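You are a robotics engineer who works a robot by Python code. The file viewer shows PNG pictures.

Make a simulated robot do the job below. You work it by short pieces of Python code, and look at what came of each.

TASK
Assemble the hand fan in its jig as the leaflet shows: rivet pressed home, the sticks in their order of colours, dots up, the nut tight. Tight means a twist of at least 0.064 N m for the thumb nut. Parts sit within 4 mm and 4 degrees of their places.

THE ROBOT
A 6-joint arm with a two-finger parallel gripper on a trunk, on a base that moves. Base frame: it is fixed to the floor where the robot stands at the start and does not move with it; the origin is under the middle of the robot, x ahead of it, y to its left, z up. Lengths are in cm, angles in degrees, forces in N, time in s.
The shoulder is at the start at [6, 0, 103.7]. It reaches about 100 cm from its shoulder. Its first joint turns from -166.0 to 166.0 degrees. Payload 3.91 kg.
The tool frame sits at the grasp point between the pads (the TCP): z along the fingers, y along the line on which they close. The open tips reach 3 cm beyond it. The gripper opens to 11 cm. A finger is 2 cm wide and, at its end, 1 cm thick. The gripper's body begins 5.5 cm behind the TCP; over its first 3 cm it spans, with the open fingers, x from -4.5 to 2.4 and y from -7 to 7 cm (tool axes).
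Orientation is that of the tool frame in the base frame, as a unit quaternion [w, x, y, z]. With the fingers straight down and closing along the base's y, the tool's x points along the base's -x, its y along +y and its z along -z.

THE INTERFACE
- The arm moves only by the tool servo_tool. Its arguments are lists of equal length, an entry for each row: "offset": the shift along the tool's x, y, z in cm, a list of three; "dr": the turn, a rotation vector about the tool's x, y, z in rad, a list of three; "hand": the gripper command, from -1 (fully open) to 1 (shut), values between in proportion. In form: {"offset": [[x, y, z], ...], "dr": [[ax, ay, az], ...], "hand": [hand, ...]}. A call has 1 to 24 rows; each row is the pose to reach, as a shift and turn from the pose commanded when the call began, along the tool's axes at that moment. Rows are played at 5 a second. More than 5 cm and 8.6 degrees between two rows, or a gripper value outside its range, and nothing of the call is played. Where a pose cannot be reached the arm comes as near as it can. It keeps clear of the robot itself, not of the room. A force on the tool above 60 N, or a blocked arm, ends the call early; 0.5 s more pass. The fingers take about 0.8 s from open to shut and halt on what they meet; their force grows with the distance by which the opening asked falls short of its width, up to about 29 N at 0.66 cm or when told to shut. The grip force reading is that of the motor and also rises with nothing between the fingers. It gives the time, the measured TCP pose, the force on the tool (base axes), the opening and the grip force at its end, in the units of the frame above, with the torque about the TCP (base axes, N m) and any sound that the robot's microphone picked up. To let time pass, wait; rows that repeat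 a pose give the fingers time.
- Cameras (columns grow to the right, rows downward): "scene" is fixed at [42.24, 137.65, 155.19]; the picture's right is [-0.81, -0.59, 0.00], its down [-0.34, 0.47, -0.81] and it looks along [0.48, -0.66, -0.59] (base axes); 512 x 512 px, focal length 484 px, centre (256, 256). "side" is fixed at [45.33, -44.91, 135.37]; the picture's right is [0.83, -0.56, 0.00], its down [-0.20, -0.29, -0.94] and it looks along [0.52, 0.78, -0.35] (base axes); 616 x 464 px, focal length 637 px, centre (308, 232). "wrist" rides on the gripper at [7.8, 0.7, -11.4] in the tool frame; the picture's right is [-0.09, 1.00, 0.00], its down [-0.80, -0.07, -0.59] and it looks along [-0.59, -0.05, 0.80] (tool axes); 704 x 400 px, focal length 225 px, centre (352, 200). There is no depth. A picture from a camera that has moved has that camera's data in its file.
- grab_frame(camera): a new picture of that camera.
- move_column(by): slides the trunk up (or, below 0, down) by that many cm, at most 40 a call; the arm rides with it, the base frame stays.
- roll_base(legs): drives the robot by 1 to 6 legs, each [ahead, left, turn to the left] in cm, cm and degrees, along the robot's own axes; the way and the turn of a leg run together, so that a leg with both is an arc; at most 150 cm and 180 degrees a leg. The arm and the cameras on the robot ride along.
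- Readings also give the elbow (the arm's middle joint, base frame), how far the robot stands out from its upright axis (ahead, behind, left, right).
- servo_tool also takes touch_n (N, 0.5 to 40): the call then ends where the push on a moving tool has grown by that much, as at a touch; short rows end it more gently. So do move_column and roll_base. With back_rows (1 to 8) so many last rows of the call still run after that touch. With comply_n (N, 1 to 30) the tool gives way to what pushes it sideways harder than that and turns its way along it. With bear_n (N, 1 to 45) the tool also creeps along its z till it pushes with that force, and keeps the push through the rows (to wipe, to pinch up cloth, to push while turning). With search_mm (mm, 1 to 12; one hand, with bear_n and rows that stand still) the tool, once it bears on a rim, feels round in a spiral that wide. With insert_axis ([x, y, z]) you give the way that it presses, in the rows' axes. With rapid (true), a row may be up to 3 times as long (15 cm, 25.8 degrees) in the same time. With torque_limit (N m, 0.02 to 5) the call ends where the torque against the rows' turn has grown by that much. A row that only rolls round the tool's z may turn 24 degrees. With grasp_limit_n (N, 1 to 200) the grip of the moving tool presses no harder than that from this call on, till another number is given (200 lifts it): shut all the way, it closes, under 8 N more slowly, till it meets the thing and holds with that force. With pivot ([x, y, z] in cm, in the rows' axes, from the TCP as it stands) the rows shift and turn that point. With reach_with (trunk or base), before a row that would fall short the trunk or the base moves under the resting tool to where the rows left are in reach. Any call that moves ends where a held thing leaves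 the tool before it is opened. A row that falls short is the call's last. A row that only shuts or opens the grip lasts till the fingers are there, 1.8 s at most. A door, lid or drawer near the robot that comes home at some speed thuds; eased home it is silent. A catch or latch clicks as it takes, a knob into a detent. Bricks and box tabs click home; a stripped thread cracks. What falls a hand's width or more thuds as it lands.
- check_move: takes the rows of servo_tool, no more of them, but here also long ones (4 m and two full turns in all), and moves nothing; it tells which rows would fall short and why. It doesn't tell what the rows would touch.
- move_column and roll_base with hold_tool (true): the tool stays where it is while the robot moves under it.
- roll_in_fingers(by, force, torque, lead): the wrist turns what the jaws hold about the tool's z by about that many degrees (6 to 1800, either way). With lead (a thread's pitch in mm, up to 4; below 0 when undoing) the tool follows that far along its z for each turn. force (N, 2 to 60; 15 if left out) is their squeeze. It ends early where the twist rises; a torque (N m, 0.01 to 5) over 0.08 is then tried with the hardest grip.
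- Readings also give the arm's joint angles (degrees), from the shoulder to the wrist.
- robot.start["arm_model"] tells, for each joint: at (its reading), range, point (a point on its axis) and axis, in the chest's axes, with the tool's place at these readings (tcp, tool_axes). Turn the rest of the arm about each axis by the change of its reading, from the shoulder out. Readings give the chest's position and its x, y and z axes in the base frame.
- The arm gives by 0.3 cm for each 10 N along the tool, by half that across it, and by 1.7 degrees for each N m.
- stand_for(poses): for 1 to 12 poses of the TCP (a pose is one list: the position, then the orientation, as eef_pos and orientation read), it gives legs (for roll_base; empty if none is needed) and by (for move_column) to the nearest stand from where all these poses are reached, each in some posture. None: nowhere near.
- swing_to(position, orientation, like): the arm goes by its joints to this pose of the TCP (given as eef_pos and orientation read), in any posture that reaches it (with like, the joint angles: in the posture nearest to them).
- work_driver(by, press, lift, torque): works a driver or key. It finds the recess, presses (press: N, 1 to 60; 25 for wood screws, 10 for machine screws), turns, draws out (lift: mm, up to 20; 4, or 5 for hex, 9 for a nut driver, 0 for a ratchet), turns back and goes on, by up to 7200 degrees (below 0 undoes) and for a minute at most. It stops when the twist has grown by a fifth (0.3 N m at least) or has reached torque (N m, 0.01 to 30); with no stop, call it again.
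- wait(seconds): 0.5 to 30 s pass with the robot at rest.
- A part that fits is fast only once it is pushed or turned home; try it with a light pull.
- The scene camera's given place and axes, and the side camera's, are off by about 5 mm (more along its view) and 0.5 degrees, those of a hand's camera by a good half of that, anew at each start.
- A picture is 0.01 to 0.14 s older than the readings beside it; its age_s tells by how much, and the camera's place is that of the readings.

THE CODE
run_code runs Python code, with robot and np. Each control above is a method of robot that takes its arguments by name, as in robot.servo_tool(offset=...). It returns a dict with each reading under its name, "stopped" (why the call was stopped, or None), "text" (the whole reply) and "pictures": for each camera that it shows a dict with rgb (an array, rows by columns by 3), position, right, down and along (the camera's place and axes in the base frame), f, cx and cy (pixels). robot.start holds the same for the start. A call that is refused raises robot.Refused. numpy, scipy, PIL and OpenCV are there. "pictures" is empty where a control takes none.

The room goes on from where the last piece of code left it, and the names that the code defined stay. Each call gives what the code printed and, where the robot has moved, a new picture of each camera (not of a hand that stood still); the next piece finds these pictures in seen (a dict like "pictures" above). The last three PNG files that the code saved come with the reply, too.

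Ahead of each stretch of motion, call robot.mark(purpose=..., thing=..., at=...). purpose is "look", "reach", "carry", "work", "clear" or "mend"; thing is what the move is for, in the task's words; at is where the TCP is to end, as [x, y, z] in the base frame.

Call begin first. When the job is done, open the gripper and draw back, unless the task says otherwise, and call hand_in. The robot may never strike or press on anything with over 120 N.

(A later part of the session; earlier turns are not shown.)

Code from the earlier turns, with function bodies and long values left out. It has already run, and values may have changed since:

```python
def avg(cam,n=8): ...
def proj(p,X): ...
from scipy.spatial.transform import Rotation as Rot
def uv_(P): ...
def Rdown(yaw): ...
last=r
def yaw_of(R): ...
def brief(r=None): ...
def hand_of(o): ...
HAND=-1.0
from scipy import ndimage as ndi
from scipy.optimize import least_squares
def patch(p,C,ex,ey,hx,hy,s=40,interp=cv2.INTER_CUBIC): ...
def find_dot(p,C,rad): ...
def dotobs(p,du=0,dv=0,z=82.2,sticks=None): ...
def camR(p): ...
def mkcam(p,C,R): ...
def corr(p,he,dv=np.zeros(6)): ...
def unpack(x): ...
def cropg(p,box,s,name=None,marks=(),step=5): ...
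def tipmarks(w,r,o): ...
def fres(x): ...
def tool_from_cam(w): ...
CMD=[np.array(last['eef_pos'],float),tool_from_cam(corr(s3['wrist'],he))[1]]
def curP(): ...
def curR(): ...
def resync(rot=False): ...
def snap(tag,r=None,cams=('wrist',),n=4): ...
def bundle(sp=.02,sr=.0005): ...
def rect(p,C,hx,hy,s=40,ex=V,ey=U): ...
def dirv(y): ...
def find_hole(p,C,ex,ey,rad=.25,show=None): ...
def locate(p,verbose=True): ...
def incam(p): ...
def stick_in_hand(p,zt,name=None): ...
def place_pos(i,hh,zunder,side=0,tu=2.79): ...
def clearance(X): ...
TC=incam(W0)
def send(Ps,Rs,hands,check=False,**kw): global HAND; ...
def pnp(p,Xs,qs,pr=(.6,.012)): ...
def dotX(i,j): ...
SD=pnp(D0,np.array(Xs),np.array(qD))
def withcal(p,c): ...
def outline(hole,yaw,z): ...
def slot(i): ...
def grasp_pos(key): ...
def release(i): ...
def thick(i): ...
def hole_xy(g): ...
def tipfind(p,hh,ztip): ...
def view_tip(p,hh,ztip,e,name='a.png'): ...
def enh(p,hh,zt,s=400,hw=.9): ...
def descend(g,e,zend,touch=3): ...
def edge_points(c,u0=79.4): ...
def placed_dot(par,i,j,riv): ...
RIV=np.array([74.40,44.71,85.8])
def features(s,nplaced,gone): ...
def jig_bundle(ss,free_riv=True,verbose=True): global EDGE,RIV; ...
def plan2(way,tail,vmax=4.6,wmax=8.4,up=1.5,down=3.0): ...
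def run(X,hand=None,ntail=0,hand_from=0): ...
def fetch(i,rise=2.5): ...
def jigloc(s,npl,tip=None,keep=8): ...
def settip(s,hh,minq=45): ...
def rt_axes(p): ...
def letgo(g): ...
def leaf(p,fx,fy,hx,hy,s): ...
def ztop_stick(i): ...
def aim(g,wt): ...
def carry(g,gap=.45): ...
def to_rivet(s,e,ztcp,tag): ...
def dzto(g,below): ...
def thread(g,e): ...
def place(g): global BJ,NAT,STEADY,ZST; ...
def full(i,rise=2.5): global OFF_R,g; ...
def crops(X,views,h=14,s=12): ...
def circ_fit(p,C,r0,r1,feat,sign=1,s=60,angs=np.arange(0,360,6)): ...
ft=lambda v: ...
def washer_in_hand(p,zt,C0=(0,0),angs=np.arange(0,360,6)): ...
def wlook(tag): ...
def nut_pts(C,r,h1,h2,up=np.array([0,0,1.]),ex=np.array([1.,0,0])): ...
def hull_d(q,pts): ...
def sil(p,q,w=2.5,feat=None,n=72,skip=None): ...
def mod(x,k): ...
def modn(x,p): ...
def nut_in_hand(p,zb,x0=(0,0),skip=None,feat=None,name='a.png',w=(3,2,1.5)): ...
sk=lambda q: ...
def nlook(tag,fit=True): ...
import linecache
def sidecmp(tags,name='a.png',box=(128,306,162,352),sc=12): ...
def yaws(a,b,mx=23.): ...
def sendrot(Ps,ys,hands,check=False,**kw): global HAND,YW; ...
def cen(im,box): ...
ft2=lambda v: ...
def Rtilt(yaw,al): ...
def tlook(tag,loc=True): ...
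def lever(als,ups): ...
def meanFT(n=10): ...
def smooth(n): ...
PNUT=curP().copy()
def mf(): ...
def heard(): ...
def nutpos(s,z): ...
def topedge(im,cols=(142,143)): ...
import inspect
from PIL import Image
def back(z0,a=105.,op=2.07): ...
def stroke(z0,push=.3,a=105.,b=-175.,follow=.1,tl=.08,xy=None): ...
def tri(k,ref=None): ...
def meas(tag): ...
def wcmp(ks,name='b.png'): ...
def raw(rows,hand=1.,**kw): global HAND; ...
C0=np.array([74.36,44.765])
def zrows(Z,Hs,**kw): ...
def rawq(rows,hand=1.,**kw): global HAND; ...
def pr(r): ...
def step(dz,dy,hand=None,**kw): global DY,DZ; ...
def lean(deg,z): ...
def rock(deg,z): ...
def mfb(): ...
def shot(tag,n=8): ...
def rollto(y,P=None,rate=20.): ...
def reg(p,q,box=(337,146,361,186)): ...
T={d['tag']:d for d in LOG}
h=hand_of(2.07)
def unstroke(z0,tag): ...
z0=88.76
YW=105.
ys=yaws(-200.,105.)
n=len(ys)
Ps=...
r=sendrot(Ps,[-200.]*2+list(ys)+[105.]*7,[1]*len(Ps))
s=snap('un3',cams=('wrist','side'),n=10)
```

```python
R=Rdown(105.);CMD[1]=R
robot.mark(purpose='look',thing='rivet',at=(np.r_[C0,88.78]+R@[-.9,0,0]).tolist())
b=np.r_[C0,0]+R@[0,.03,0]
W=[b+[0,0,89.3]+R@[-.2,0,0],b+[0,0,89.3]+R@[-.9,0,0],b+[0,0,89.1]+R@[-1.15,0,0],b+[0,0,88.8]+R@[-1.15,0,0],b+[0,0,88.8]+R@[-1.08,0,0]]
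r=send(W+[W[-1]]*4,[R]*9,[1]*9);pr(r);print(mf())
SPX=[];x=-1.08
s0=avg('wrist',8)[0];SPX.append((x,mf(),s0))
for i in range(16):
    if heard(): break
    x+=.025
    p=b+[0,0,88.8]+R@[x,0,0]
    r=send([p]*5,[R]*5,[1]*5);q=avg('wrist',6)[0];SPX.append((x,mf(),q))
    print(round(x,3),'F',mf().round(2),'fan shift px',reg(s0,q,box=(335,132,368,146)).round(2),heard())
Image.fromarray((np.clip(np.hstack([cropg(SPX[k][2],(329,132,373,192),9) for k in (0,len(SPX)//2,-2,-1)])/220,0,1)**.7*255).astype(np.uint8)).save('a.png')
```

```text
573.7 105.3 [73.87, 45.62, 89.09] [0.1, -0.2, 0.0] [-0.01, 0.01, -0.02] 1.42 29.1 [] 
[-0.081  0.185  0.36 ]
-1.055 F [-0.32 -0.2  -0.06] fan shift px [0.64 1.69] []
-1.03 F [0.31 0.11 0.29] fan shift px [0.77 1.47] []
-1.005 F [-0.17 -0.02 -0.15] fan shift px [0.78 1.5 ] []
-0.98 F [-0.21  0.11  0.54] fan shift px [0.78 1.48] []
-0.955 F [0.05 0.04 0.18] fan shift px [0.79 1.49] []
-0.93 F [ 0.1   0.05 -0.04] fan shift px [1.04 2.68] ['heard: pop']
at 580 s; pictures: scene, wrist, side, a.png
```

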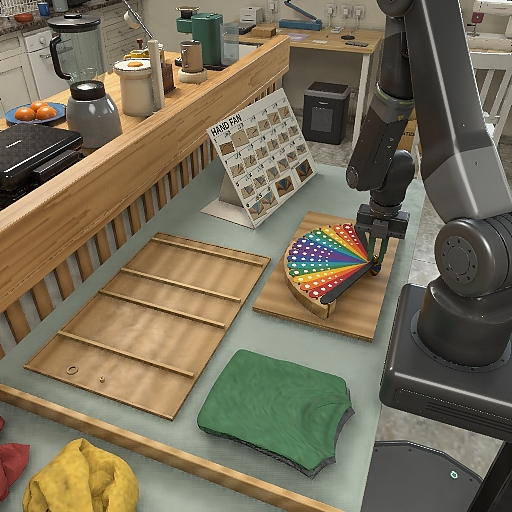

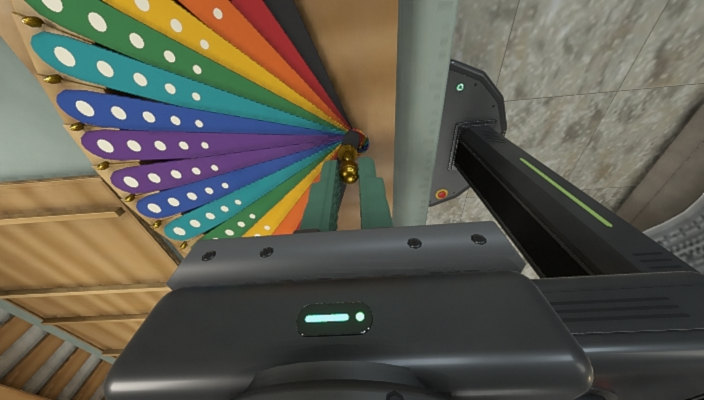

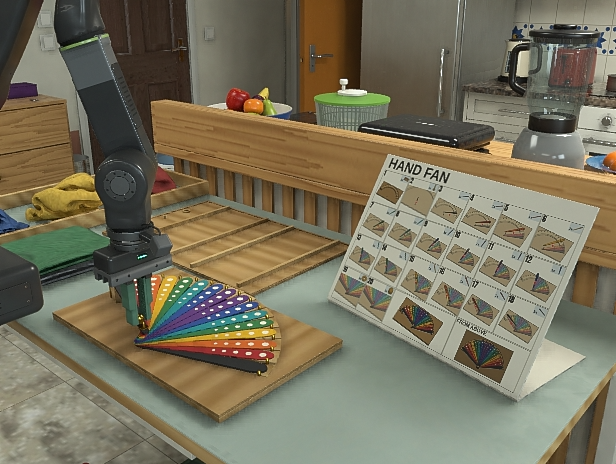

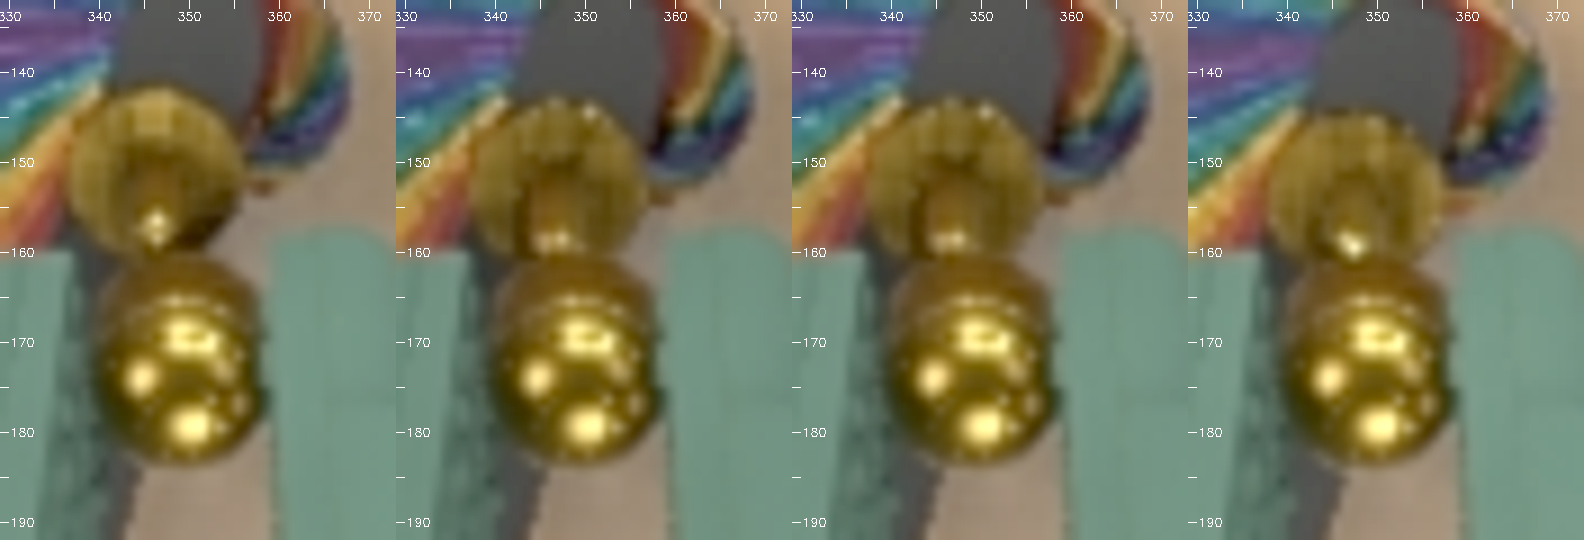

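```python
robot.mark(purpose='mend',thing='rivet',at=(b+[0,0,89.0]+R@[-.5,0,0]).tolist())
def fine(p,yaw=None,d=1.6,hand=None,still=1,**kw):
    """tiny shift, carried by a slight roll there and back"""
    y=YW if yaw is None else yaw;hd=HAND if hand is None else hand
    ys=[y+d,y]+[y]*still
    return sendrot([p]*len(ys),ys,[hd]*len(ys),**kw)
W=[b+[0,0,88.85]+R@[-1.1,0,0],b+[0,0,89.3]+R@[-1.1,0,0],b+[0,0,89.35]+R@[-.66,0,0]]
r=send(W,[R]*3,[1]*3);YW=105.
x=-.66;fine(b+[0,0,89.35]+R@[x,0,0]);s0=avg('wrist',8)[0]
for i in range(8):
    x+=.02
    r=fine(b+[0,0,89.35]+R@[x,0,0]);q=avg('wrist',6)[0]
    print(round(x,3),'fan shift px',reg(s0,q,box=(335,132,368,146)).round(2),r['time_s'],r['joint angles'],r['eef_pos'],heard())
```

```text
-0.64 fan shift px [0.55 0.97] 582.6 [47.0, 45.4, 0.0, 116.8, 0.3, 17.8, -137.1] [74.11, 45.42, 89.61] []
-0.62 fan shift px [0.61 0.75] 583.3 [47.0, 45.4, 0.0, 116.6, 0.4, 18.0, -137.3] [74.12, 45.42, 89.58] []
-0.6 fan shift px [1.02 1.81] 584.0 [47.1, 45.5, 0.0, 116.4, 0.6, 18.4, -137.8] [74.0, 45.09, 89.5] []
-0.58 fan shift px [2.32 1.75] 584.8 [46.8, 45.5, 0.0, 116.6, 0.1, 17.7, -136.8] [74.27, 45.25, 89.46] []
-0.56 fan shift px [1.44 2.01] 585.5 [47.0, 45.5, 0.0, 116.5, 0.3, 18.0, -137.2] [74.15, 45.15, 89.47] []
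-0.54 fan shift px [1.64 1.57] 586.2 [47.0, 45.4, 0.0, 116.4, 0.4, 18.4, -137.5] [74.07, 45.23, 89.59] []
-0.52 fan shift px [1.81 1.72] 586.9 [47.1, 45.5, 0.0, 116.2, 0.6, 18.7, -137.8] [74.09, 45.21, 89.57] []
-0.5 fan shift px [2.   1.94] 587.7 [47.0, 45.3, 0.0, 116.4, 0.3, 18.4, -137.2] [74.3, 45.12, 89.63] []
at 588 s; pictures: scene, wrist, side
```

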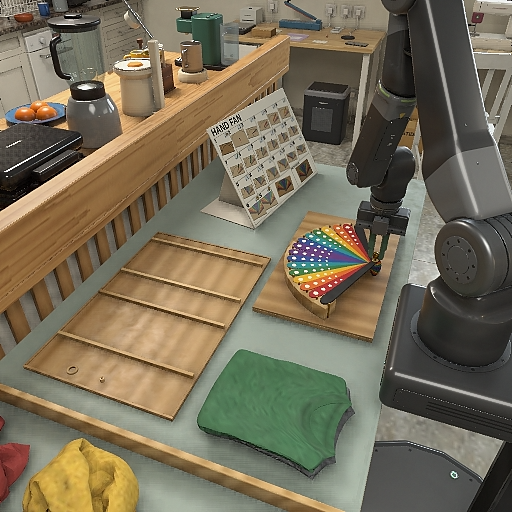

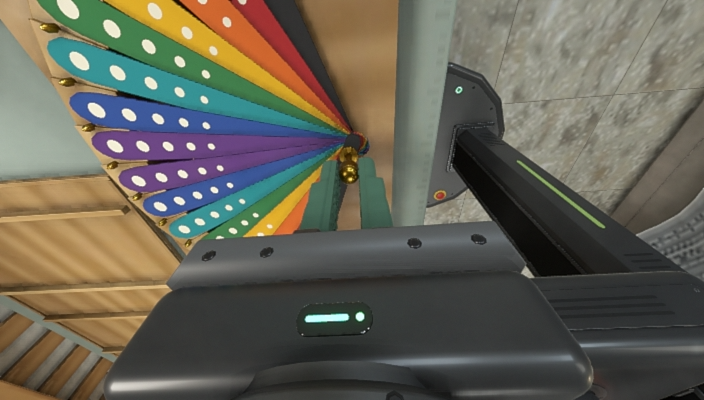

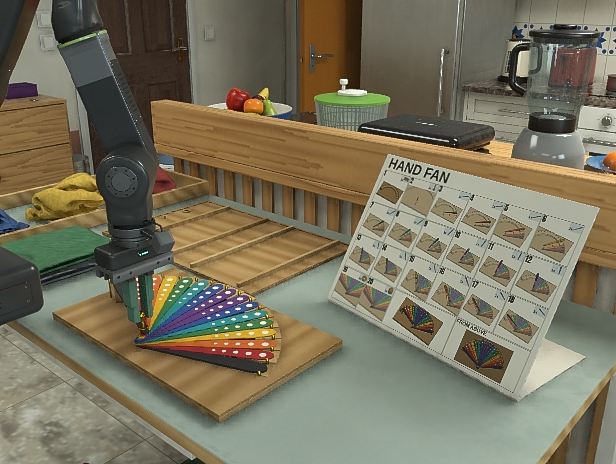

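```python
pb=b+R@[-.55,0,0]
r=send([pb+[0,0,z] for z in [89.15,88.9,88.68,88.68,88.68,88.68,88.68]],[R]*7,[1]*7);pr(r);print(mf().round(2))
p=pb+[0,0,88.68]
if last['force'][2]>5:
    for i in range(5):
        r=fine(p,still=4);print('dither',mf().round(2),r['time_s'],r['eef_pos'],heard())
    for i in range(4):
        p=p+R@[0,.012,0]
        r=fine(p,still=4);print('shift+dither',mf().round(2),r['time_s'],r['eef_pos'],heard())
    for i in range(4):
        p=p-R@[0,.012,0]
        r=send([p]*5,[R]*5,[1]*5);print('shift only',mf().round(2),r['time_s'],r['eef_pos'],heard())
```

```text
589.1 105.3 [74.06, 45.12, 89.26] [0.0, 0.6, 9.0] [-0.02, -0.04, -0.02] 1.42 28.7 [] 
[-0.55 -0.32 -9.2 ]
dither [-0.33 -0.21 -7.15] 590.4 [74.07, 45.15, 89.21] []
dither [-0.5  -0.03 -7.4 ] 591.7 [74.14, 45.16, 89.12] []
dither [-0.38  0.04 -7.15] 593.0 [74.14, 45.2, 89.09] []
dither [-0.65  0.23 -6.86] 594.3 [74.03, 45.24, 89.15] []
dither [-0.19  0.18 -5.29] 595.6 [74.32, 45.21, 89.12] []
shift+dither [-0.52 -0.   -0.93] 597.2 [74.09, 45.24, 88.92] []
shift+dither [-0.21 -0.15 -0.32] 598.4 [74.19, 45.15, 88.98] []
shift+dither [-0.13  0.1   0.2 ] 599.7 [74.19, 45.17, 88.97] []
shift+dither [-0.05 -0.    0.03] 601.0 [74.17, 45.26, 88.82] []
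shift only [ 0.03 -0.21 -0.26] 602.1 [74.17, 45.27, 88.82] []
shift only [-0.41 -0.05  0.03] 603.2 [74.17, 45.26, 88.82] []
shift only [-0.13 -0.09  0.33] 604.3 [74.17, 45.26, 88.82] []
shift only [-0.14  0.14  0.42] 605.4 [74.17, 45.26, 88.82] []
at 605 s; pictures: scene, wrist, side
```

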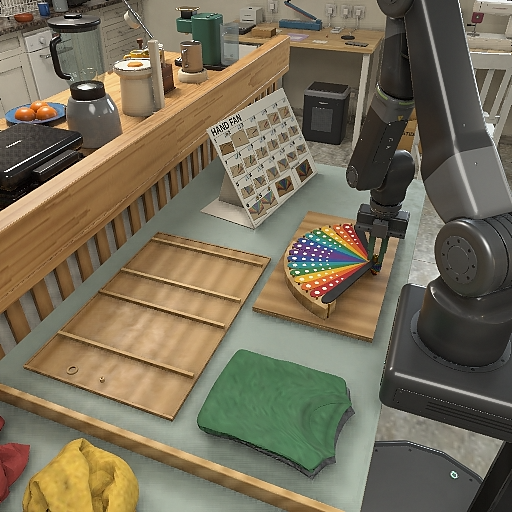

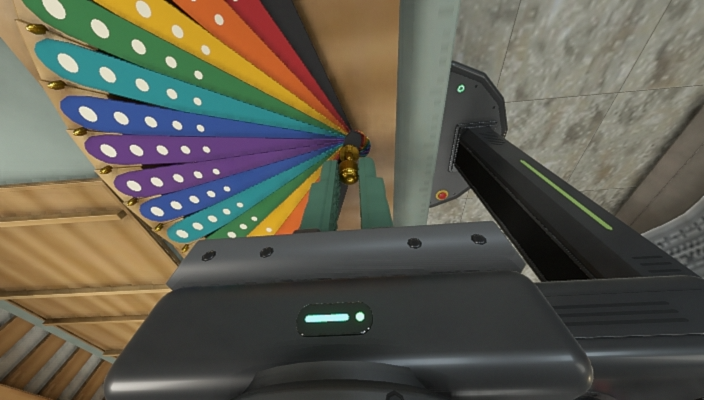

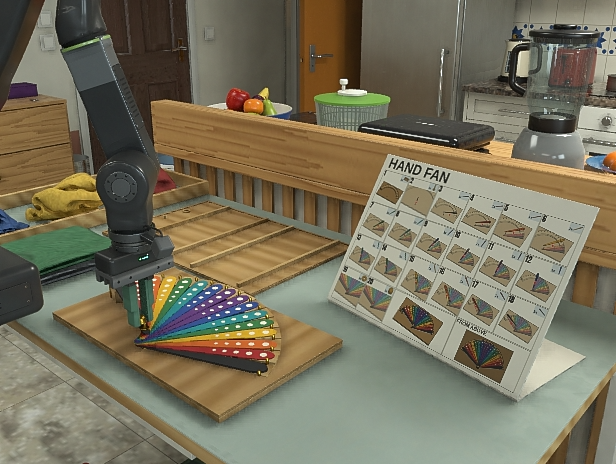

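```python
s=snap('q0',cams=('wrist','side'),n=12);T['q0']=s;jigloc(s,16)
a=np.hstack([cropg(T[k]['wrist'],(329,136,373,192),12) for k in ['un3','q0']]);c=np.hstack([cropg(T[k]['side'],(129,300,162,342),16) for k in ['un3','q0']])
g=lambda im:(np.clip(im/220,0,1)**.7*255).astype(np.uint8)
Image.fromarray(g(a)).save('a.png');Image.fromarray(g(c)).save('b.png')
```

```text
q0 read-cmd [-0.02 -0.03  0.14] cam-cmd [0.07 0.04 0.01] rot read [0.32 0.04 0.37] rot cam [ 0.32 -0.04  0.09]
   jig q0 n 0 13 41 true-cmd [ 0.02 -0.   -0.  ] rot [ 0.37  0.08 -0.4 ] rivet in tool [0.672 0.049 2.967]
at 605 s; pictures: a.png, b.png
```

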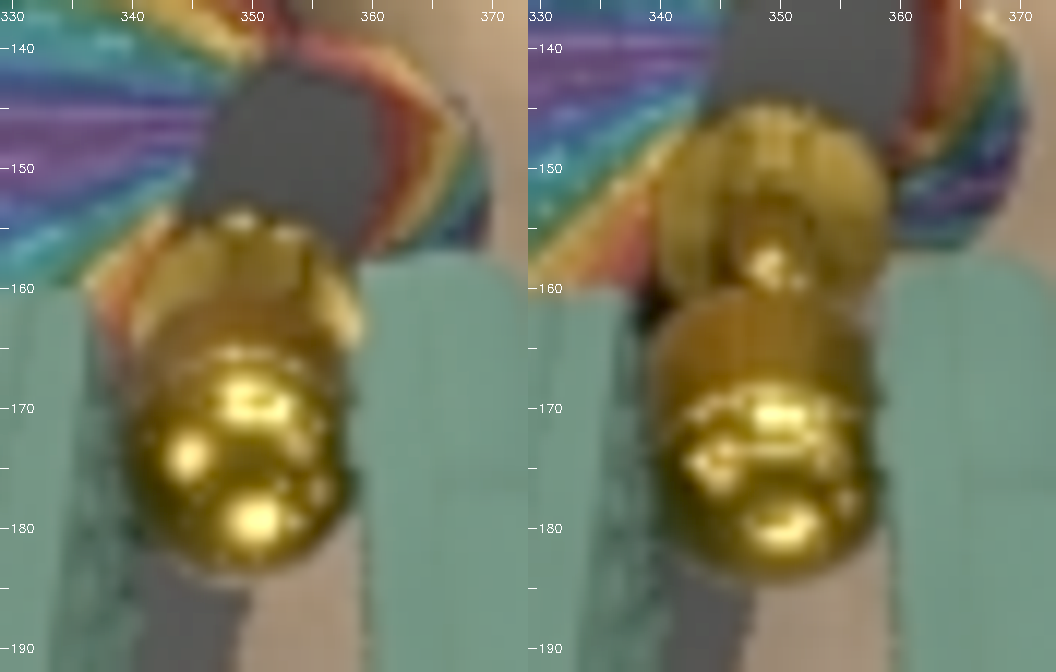

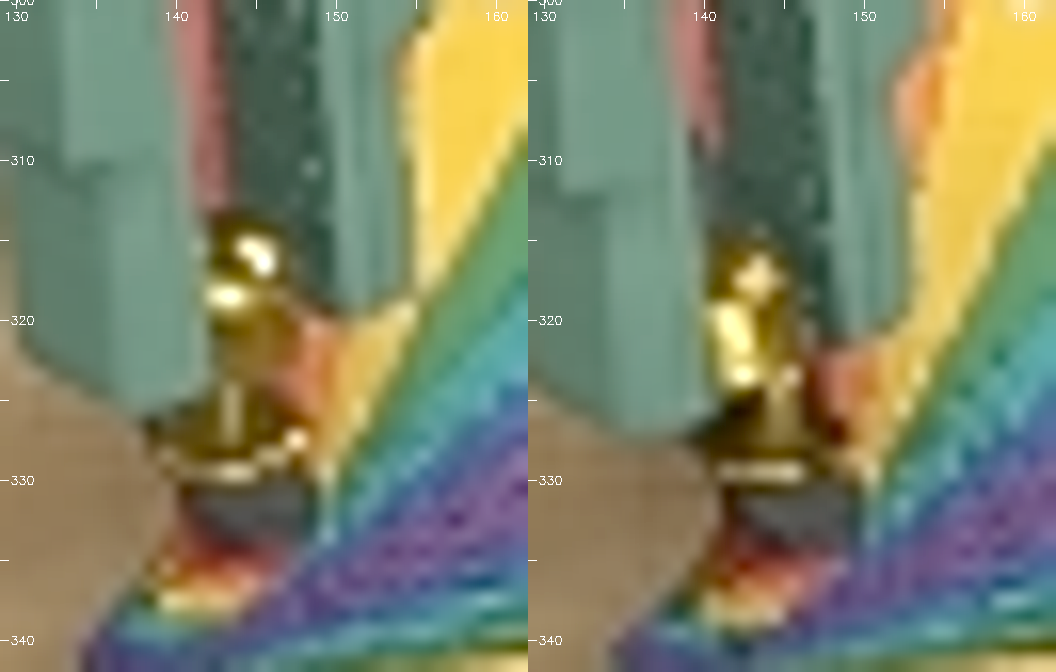

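```python
robot.mark(purpose='mend',thing='thumb nut',at=PNUT.tolist())
p=curP()
r=send([p+R@[-.15,0,0]+[0,0,.3],p+R@[-.4,0,0]+[0,0,1.0],p+R@[-.5,0,0]+[0,0,1.4]],[R]*3,[1]*3)
s=snap('q1',cams=('wrist','side'),n=10);T['q1']=s;jigloc(s,16)
Image.fromarray(g(np.hstack([cropg(s['wrist'],(329,128,373,188),13,marks=[proj(TC,s['riv_tool'])]),cropg(s['side'],(125,296,164,335),20,marks=proj(SD,[RIV]))]))).save('a.png')
print(proj(TC,s['riv_tool']))
```

```text
q1 read-cmd [-0.15  0.07  0.25] cam-cmd [-0.01  0.08  0.11] rot read [0.32 0.04 0.37] rot cam [ 0.31 -0.04  0.06]
   jig q1 n 0 13 43 true-cmd [-0.06  0.03  0.06] rot [ 0.34  0.08 -0.28] rivet in tool [ 1.233 -0.021  4.425]
[347.416 147.246]
at 606 s; pictures: scene, wrist, side, a.png
```

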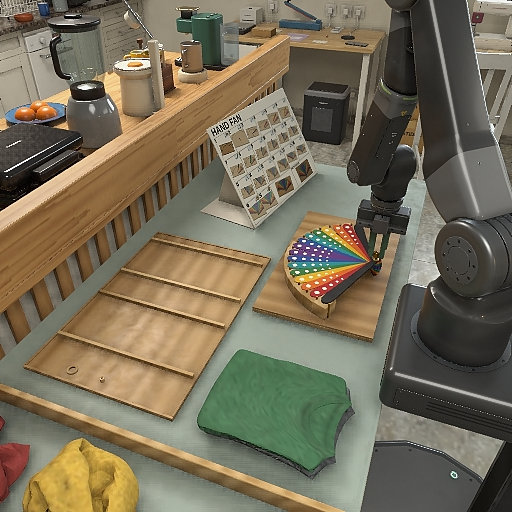

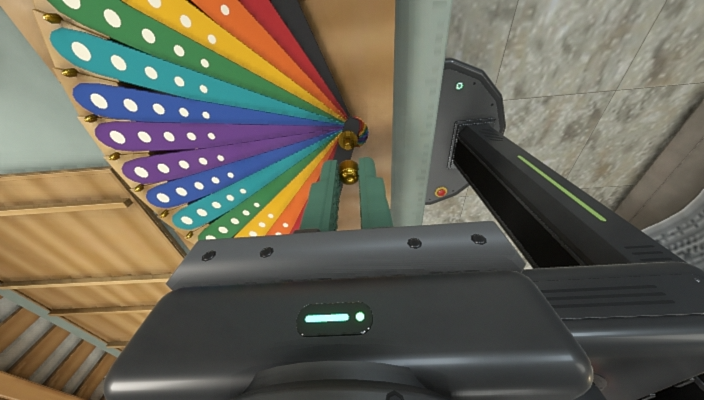

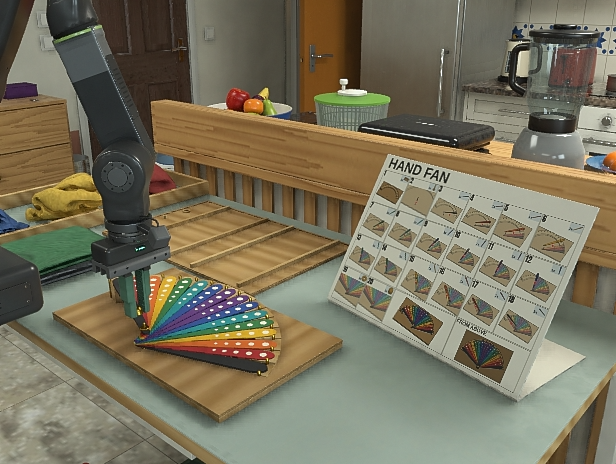

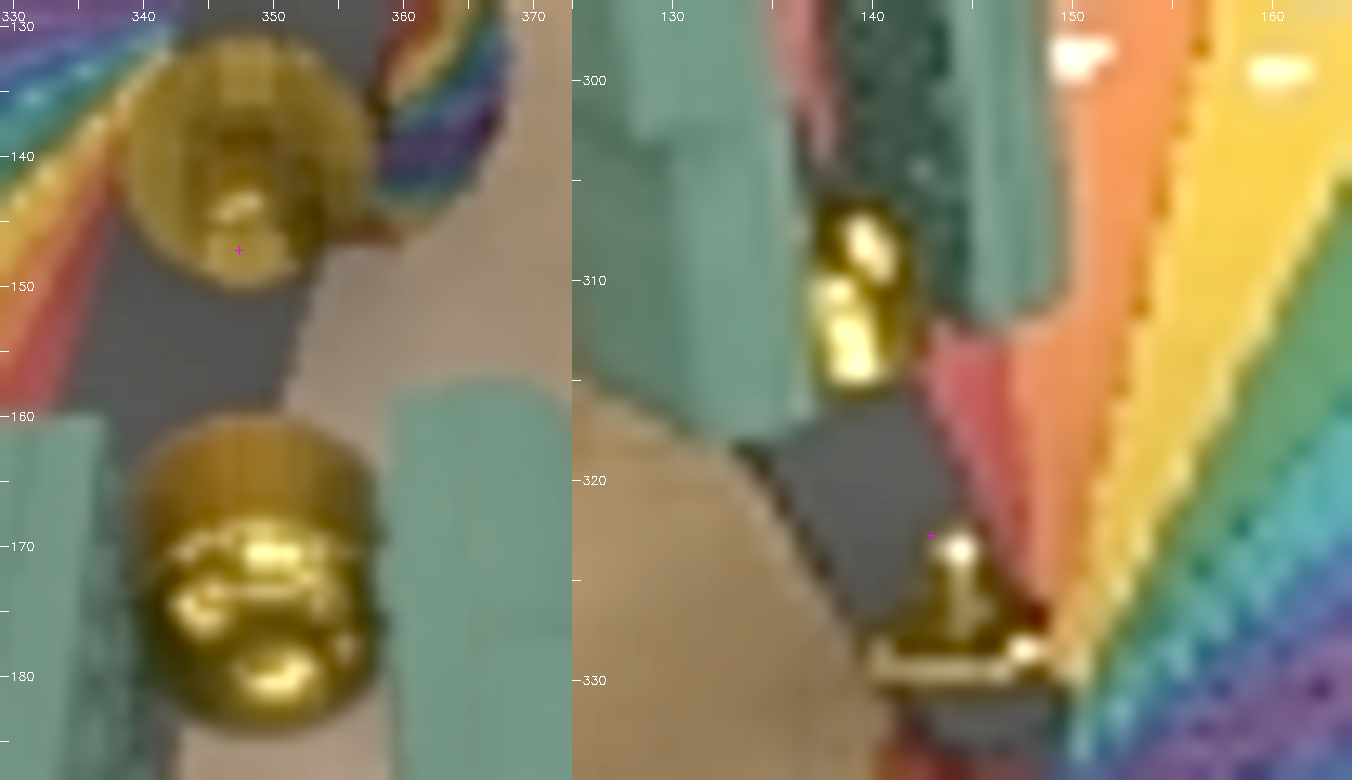

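```python
p=curP();tg=np.r_[PNUT[:2],84.9]
way=[[p[0],p[1],p[2]+.1,105],[tg[0],tg[1],p[2]-.2,105],list(tg)+[105]]
X=plan2(way,[.35,.2],vmax=2.0,up=1.5,down=3)
for x_ in X: print(uv_(x_[:3]-[0,0,3.5]).round(1),end=' ')
Ps=[x_[:3] for x_ in X]+[np.r_[tg[:2],z] for z in [84.65,84.4,84.2,84.15,84.15,84.15,84.15]]
r=send(Ps,[R]*len(Ps),[1]*len(Ps));pr(r);print(mf().round(2))
s=snap('q2',cams=('wrist','side'),n=10);T['q2']=s
Image.fromarray(g(np.hstack([cropg(T[k]['wrist'],(329,146,373,190),12) for k in ['un3','q1','q2']]))).save('a.png')
```

```text
[83.3 24.5 86.6] [83.2 23.1 86.6] [83.  21.3 86.6] [82.8 19.4 86.5] [82.6 17.6 86.3] [82.4 15.9 85.7] [82.3 14.9 84.1] [82.3 14.8 82.8] [82.3 14.8 81.9] [82.3 14.8 81.6] [82.3 14.8 81.4] 610.2 105.4 [75.59, 35.47, 84.66] [1.0, -2.0, 8.7] [0.01, -0.05, -0.01] 1.34 28.8 [] 
[ 2.82 -1.05 -9.22]
   q2 read-cmd [-0.03 -0.13  0.51] cam-cmd [ 0.11 -0.03  0.32] rot read [ 0.27 -0.21  0.37] rot cam [ 0.11 -0.22  0.05]
at 610 s; pictures: scene, wrist, side, a.png
```

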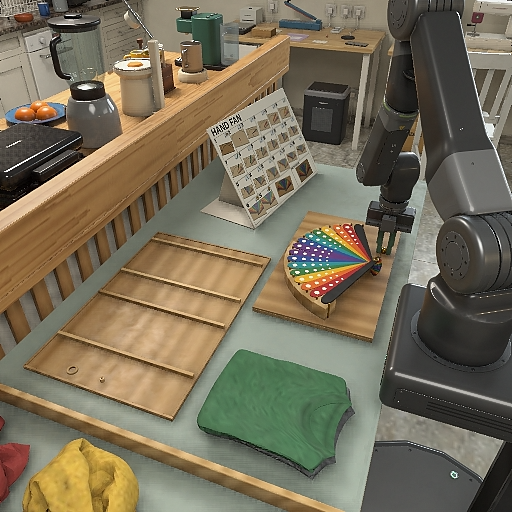

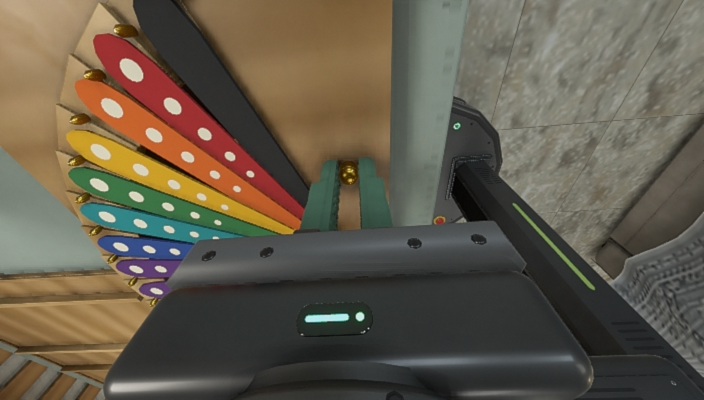

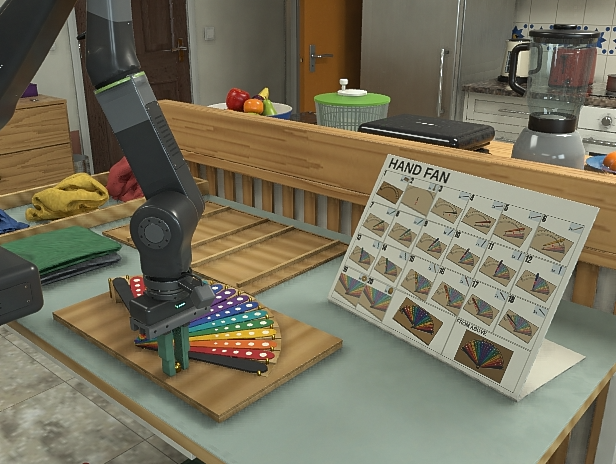

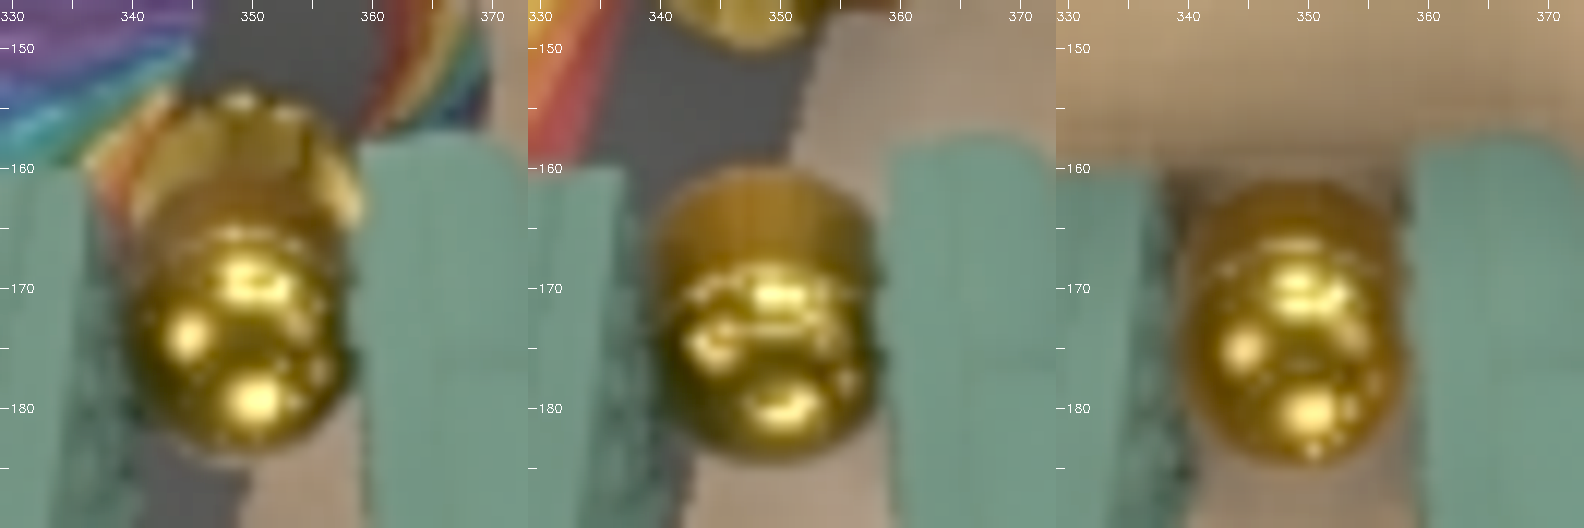

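```python
def reg2(p,q,box):
    f=lambda im:np.log(ndi.gaussian_filter(im['rgb'].astype(np.float32),(.7,.7,0))+25)
    a,b_=f(p),f(q);yy,xx=np.mgrid[box[1]:box[3],box[0]:box[2]];A=a[yy,xx];x0,y0=box[0]-10,box[1]-10
    bc=[ndi.spline_filter(b_[y0:box[3]+10,x0:box[2]+10,k]) for k in range(3)]
    def res(x):
        d=np.stack([ndi.map_coordinates(c,[yy-y0+x[1],xx-x0+x[0]],prefilter=False) for c in bc],-1)-A;return (d-d.mean((0,1))).ravel()
    return least_squares(res,[0,0],loss='soft_l1',f_scale=.05).x
BX=(215,160,298,225)
robot.mark(purpose='look',thing='thumb nut',at=curP().tolist())
p=curP()-[0,0,.2];r=send([p]*5,[R]*5,[1]*5);print('press',mf().round(2));s0=avg('wrist',8)[0]
def rep(n): print(n,mf().round(2),last['ft_torque'],'px',reg2(s0,avg('wrist',6)[0],BX).round(2),last['time_s'],last['joint angles'])
for i in range(5):
    fine(p,still=4);rep('dither')
for i in range(5):
    p=p+R@[0,.015,0];fine(p,still=4);rep('shift+dither')
```

```text
press [  1.35  -0.39 -12.96]
dither [  0.57  -1.02 -13.68] [-0.1, -0.02, 0.05] px [-0.33 -0.04] 612.6 [57.5, 56.0, 0.0, 101.8, 0.5, 22.3, -148.1]
dither [  0.87  -0.9  -15.95] [0.02, 0.06, 0.05] px [-0.49  0.23] 613.9 [57.4, 56.0, 0.0, 102.0, 0.0, 21.9, -147.4]
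dither [  1.38  -0.36 -12.79] [0.0, 0.03, 0.05] px [-0.55  0.31] 615.2 [57.4, 55.9, 0.0, 102.1, -0.2, 21.8, -147.2]
dither [  3.47  -1.05 -12.67] [-0.02, 0.02, 0.05] px [-1.02 -0.12] 616.5 [57.4, 55.9, 0.0, 102.1, -0.2, 21.8, -147.6]
dither [  0.74  -1.31 -12.78] [-0.03, 0.01, 0.06] px [-0.69 -0.08] 617.8 [57.4, 55.9, 0.0, 102.0, -0.1, 22.0, -147.4]
shift+dither [ -1.07   0.1  -13.11] [0.04, 0.0, 0.01] px [-0.54 -0.  ] 619.1 [57.4, 56.0, 0.0, 102.0, -0.1, 22.0, -147.3]
shift+dither [  1.44  -0.34 -13.17] [0.02, 0.0, 0.04] px [-0.68 -0.07] 620.4 [57.3, 55.9, 0.0, 102.1, -0.1, 21.9, -147.3]
shift+dither [  1.4   -0.19 -13.34] [0.03, 0.04, 0.06] px [-0.75 -0.24] 621.7 [57.3, 55.9, 0.0, 102.1, -0.1, 21.8, -147.3]
shift+dither [  0.06  -2.76 -13.41] [0.06, 0.01, -0.01] px [-0.72 -0.07] 623.0 [57.4, 55.9, 0.0, 102.1, 0.0, 21.9, -147.4]
shift+dither [ -0.13  -3.39 -13.25] [0.03, -0.03, 0.03] px [-1.16 -0.21] 624.3 [57.5, 55.9, 0.0, 102.1, 0.1, 21.9, -147.6]
at 624 s; pictures: scene, wrist, side
```

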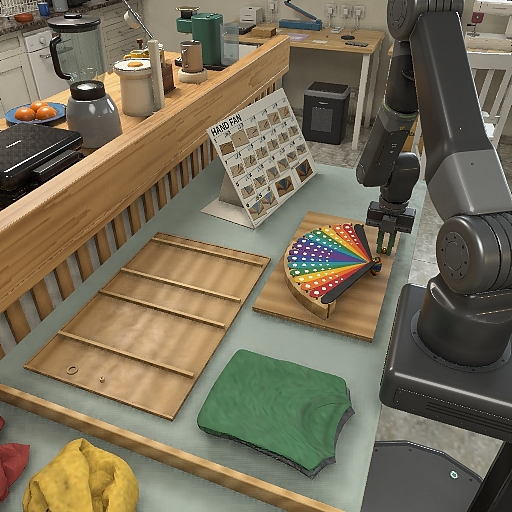

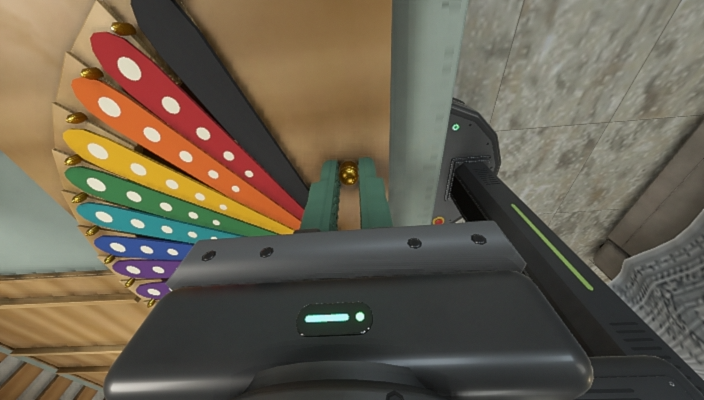

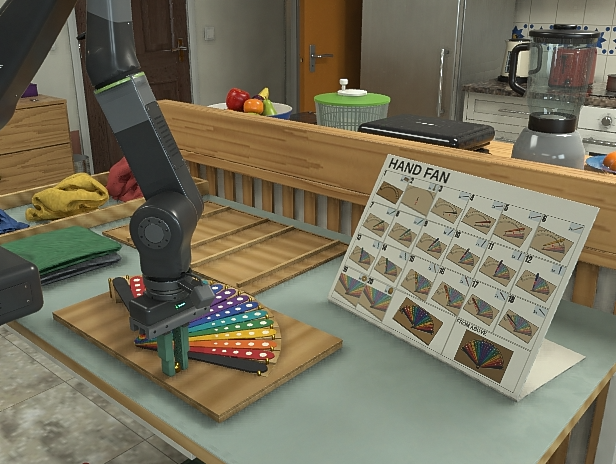

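```python
robot.mark(purpose='clear',thing='thumb nut',at=(curP()+[0,0,1.5]).tolist())
p=np.r_[PNUT[:2],84.55];h=hand_of(2.4)
r=send([p-[0,0,.25],p,p,p],[R]*4,[1,1,h,h]);pr(r)
s=snap('q3',cams=('wrist','side'),n=8);T['q3']=s;PN2=p.copy()
tg=np.r_[C0,88.48];robot.mark(purpose='mend',thing='rivet',at=tg.tolist())
zc=90.0
way=[[p[0],p[1],p[2]+2.2,105],[p[0],p[1],zc,90],[tg[0],tg[1],zc,20],[tg[0],tg[1],zc-.6,15],list(tg)+[15]]
X=plan2(way,[.35,.18],vmax=2.0,up=1.5,down=3)
for x_ in X: print(uv_(x_[:3]-[0,0,3.25]).round(1),round(x_[3]),end=' ')
print(len(X))
```

```text
625.4 105.3 [75.49, 35.57, 84.85] [0.2, -0.2, 0.0] [-0.01, -0.03, -0.01] 2.38 0.1 [] 
   q3 read-cmd [-0.13 -0.03  0.3 ] cam-cmd [-0.   -0.04  0.13] rot read [-0.02  0.16  0.27] rot cam [0.08 0.12 0.21]
[82.3 14.8 81.9] 105 [82.3 14.8 83.3] 104 [82.3 14.8 85.2] 97 [82.3 15.4 86.1] 89 [82.4 16.2 86.4] 81 [82.6 17.2 86.6] 73 [82.7 18.2 86.7] 64 [82.8 19.2 86.8] 56 [82.9 20.3 86.7] 48 [83.1 21.4 86.7] 40 [83.2 22.4 86.7] 32 [83.3 23.4 86.6] 24 [83.4 24.  86.5] 18 [83.4 24.  85.8] 15 [83.4 24.  85.4] 15 [83.4 24.  85.2] 15 16
at 625 s; pictures: scene, wrist, side
```

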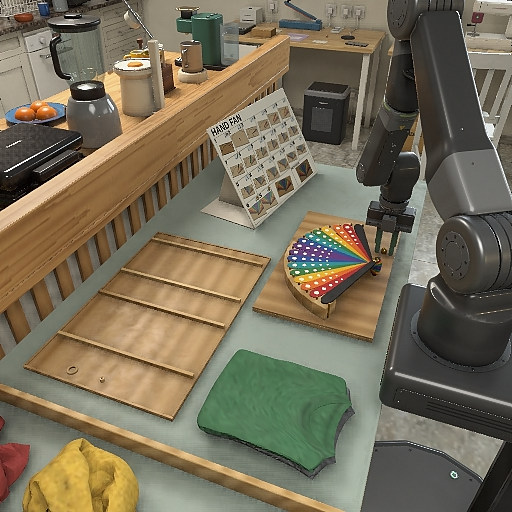

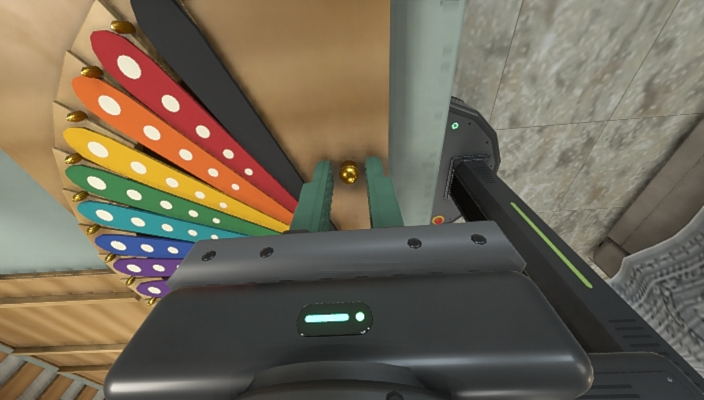

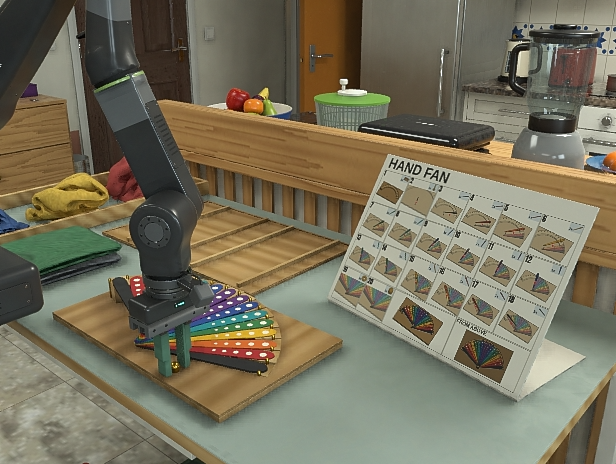

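```python
run(X,hand=hand_of(1.7),hand_from=3);YW=15.;R15=Rdown(15.);pr(last)
s=snap('q4',cams=('wrist','side'),n=8);T['q4']=s
p=curP()
r=send([p]*4,[R15]*4,[1]*4,grasp_limit_n=200);pr(r);print(mf().round(2))
d=0
while 'snap' not in last['text'] and d<.5:
    d+=.11;r=send([p-[0,0,d]]*4,[R15]*4,[1]*4);pr(r);print(mf().round(2))
s=snap('q5',cams=('wrist','side'),n=8);T['q5']=s
Image.fromarray(g(np.hstack([cropg(T[k]['wrist'],(329,146,373,190),14) for k in ['q4','q5']]))).save('a.png')
```

```text
629.0 15.5 [74.35, 44.58, 88.75] [-0.1, 0.3, -0.3] [-0.02, -0.03, 0.0] 1.68 0.1 [] 
   q4 read-cmd [-0.01 -0.19  0.27] cam-cmd [-0.11 -0.02  0.06] rot read [0.23 0.03 0.51] rot cam [0.39 0.19 0.26]
630.4 15.4 [74.29, 44.66, 88.69] [1.8, 0.9, -0.9] [0.03, -0.04, -0.02] 0.34 28.5 ['heard: snap'] 
[-0.81  0.26 -0.21]
   q5 read-cmd [-0.07 -0.11  0.21] cam-cmd [ 0.06 -0.06  0.14] rot read [0.45 0.06 0.4 ] rot cam [0.48 0.09 0.21]
at 630 s; pictures: scene, wrist, side, a.png
```

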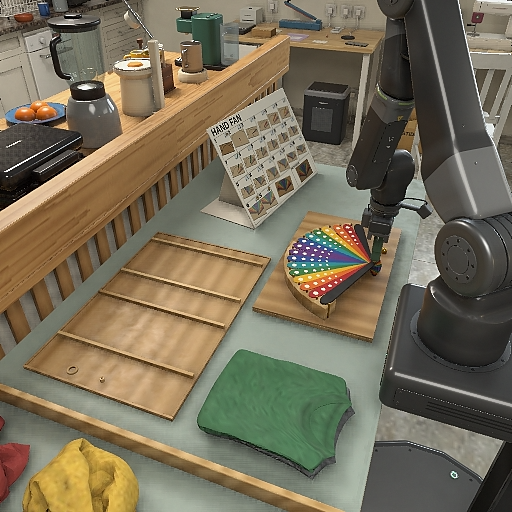

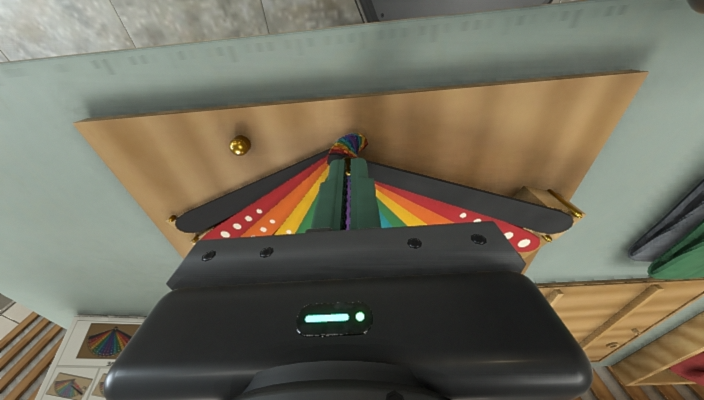

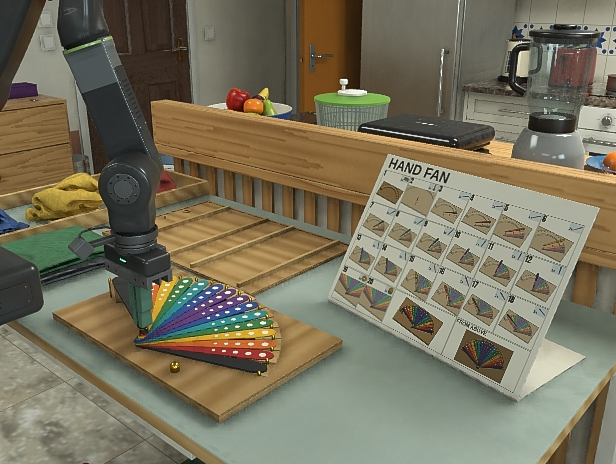

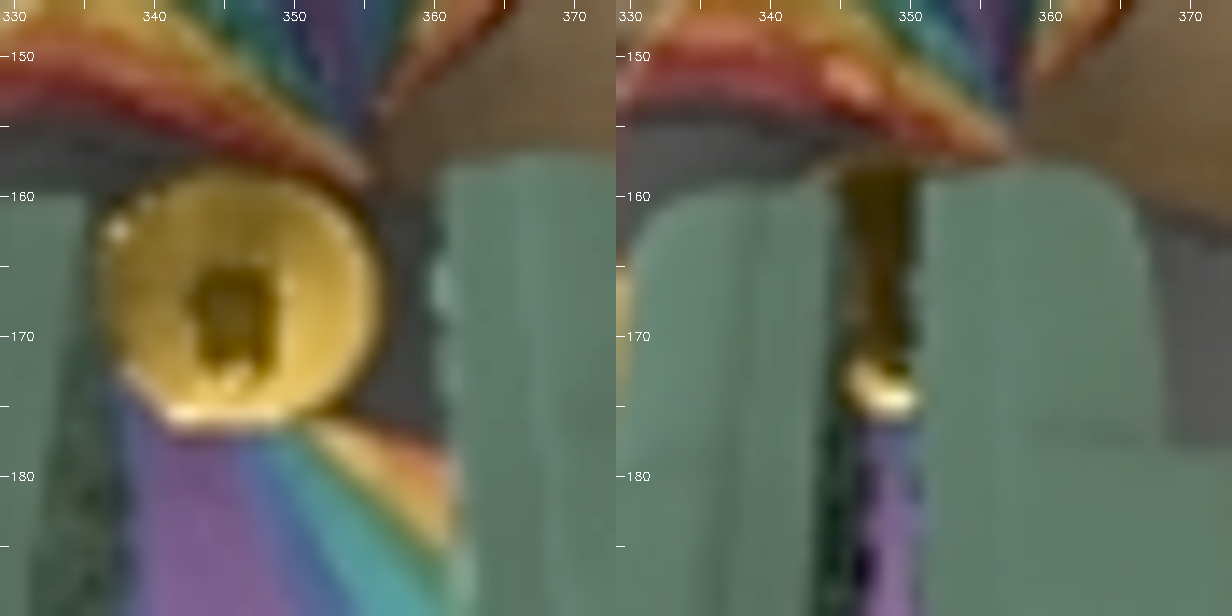

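```python
robot.mark(purpose='look',thing='rivet',at=(p+R15@[0,.25,0]).tolist())
def hold(P,n=6,**kw):
    r=send([P]*n,[R15]*n,[1]*n,**kw);print(kw,'F',mf().round(2),'open',r['opening'],'gf',r['grip_force'],r['time_s'],heard());return r
hold(p,grasp_limit_n=1)
for dy in [.12,.24]:
    if 'pop' in last['text']: break
    hold(p+R15@[0,dy,0])
for lim in [1.5,2,2.5,3,4,5]:
    if 'pop' in last['text']: break
    hold(curP(),grasp_limit_n=lim)
```

```text
{'grasp_limit_n': 1} F [-0.98  0.52 -1.11] open 0.41 gf 2.9 631.7 []
{} F [-0.26 -3.24 -1.02] open 0.41 gf 3.5 633.0 []
{} F [ 0.03 -6.46  0.2 ] open 0.4 gf 2.7 634.5 []
{'grasp_limit_n': 1.5} F [-0.3  -5.98 -1.29] open 0.4 gf 3.1 635.8 []
{'grasp_limit_n': 2} F [-0.37 -6.21 -0.99] open 0.4 gf 3.0 637.1 []
{'grasp_limit_n': 2.5} F [-0.3  -5.87 -1.12] open 0.4 gf 3.1 638.4 []
{'grasp_limit_n': 3} F [-0.36 -6.13 -0.9 ] open 0.4 gf 2.6 639.7 []
{'grasp_limit_n': 4} F [-0.49 -6.08 -0.84] open 0.4 gf 3.2 641.0 []
{'grasp_limit_n': 5} F [-0.68 -6.   -1.11] open 0.4 gf 3.1 642.3 []
at 642 s; pictures: scene, wrist, side
```

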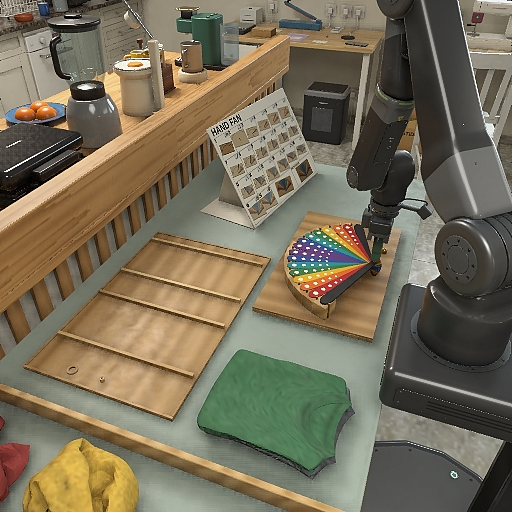

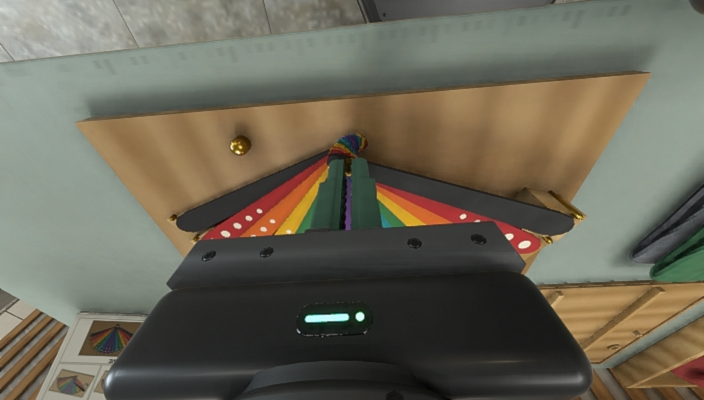

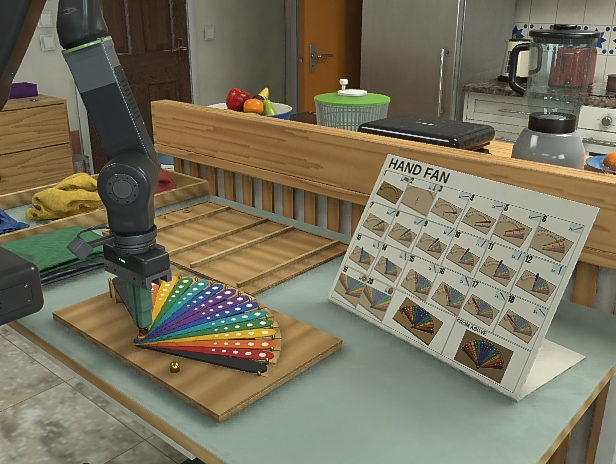

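```python
BX=(200,165,300,228)
def sh():
    q=avg('wrist',8)[0];print('    far px',reg2(T['q5']['wrist'],q,(228,134,252,156)).round(2),reg2(T['q5']['wrist'],q,(385,185,450,218)).round(2),'stack px',reg2(T['q5']['wrist'],q,(332,138,362,154)).round(2))
sh()
for dy in [.1,-.02,-.14,-.26]:
    if 'pop' in last['text']: break
    hold(p+R15@[0,dy,0],n=5,grasp_limit_n=1);sh()
```

```text
far px [0.18 0.05] [0.05 1.01] stack px [-0.07  0.62]
{'grasp_limit_n': 1} F [-0.48 -3.7  -1.4 ] open 0.4 gf 2.7 643.4 []
    far px [0.21 0.31] [0.16 0.91] stack px [0.06 0.6 ]
{'grasp_limit_n': 1} F [ 0.23 -1.33  0.03] open 0.4 gf 2.4 644.5 []
    far px [0.09 0.37] [0.1  0.67] stack px [0.07 0.51]
{'grasp_limit_n': 1} F [-0.83  2.76 -0.17] open 0.4 gf 2.7 645.6 []
    far px [0.24 0.73] [0.18 0.82] stack px [0.2  0.77]
{'grasp_limit_n': 1} F [-1.07  5.23 -0.89] open 0.4 gf 2.7 646.7 []
    far px [0.19 1.47] [0.26 1.26] stack px [0.27 1.43]
at 647 s; pictures: scene, wrist, side
```

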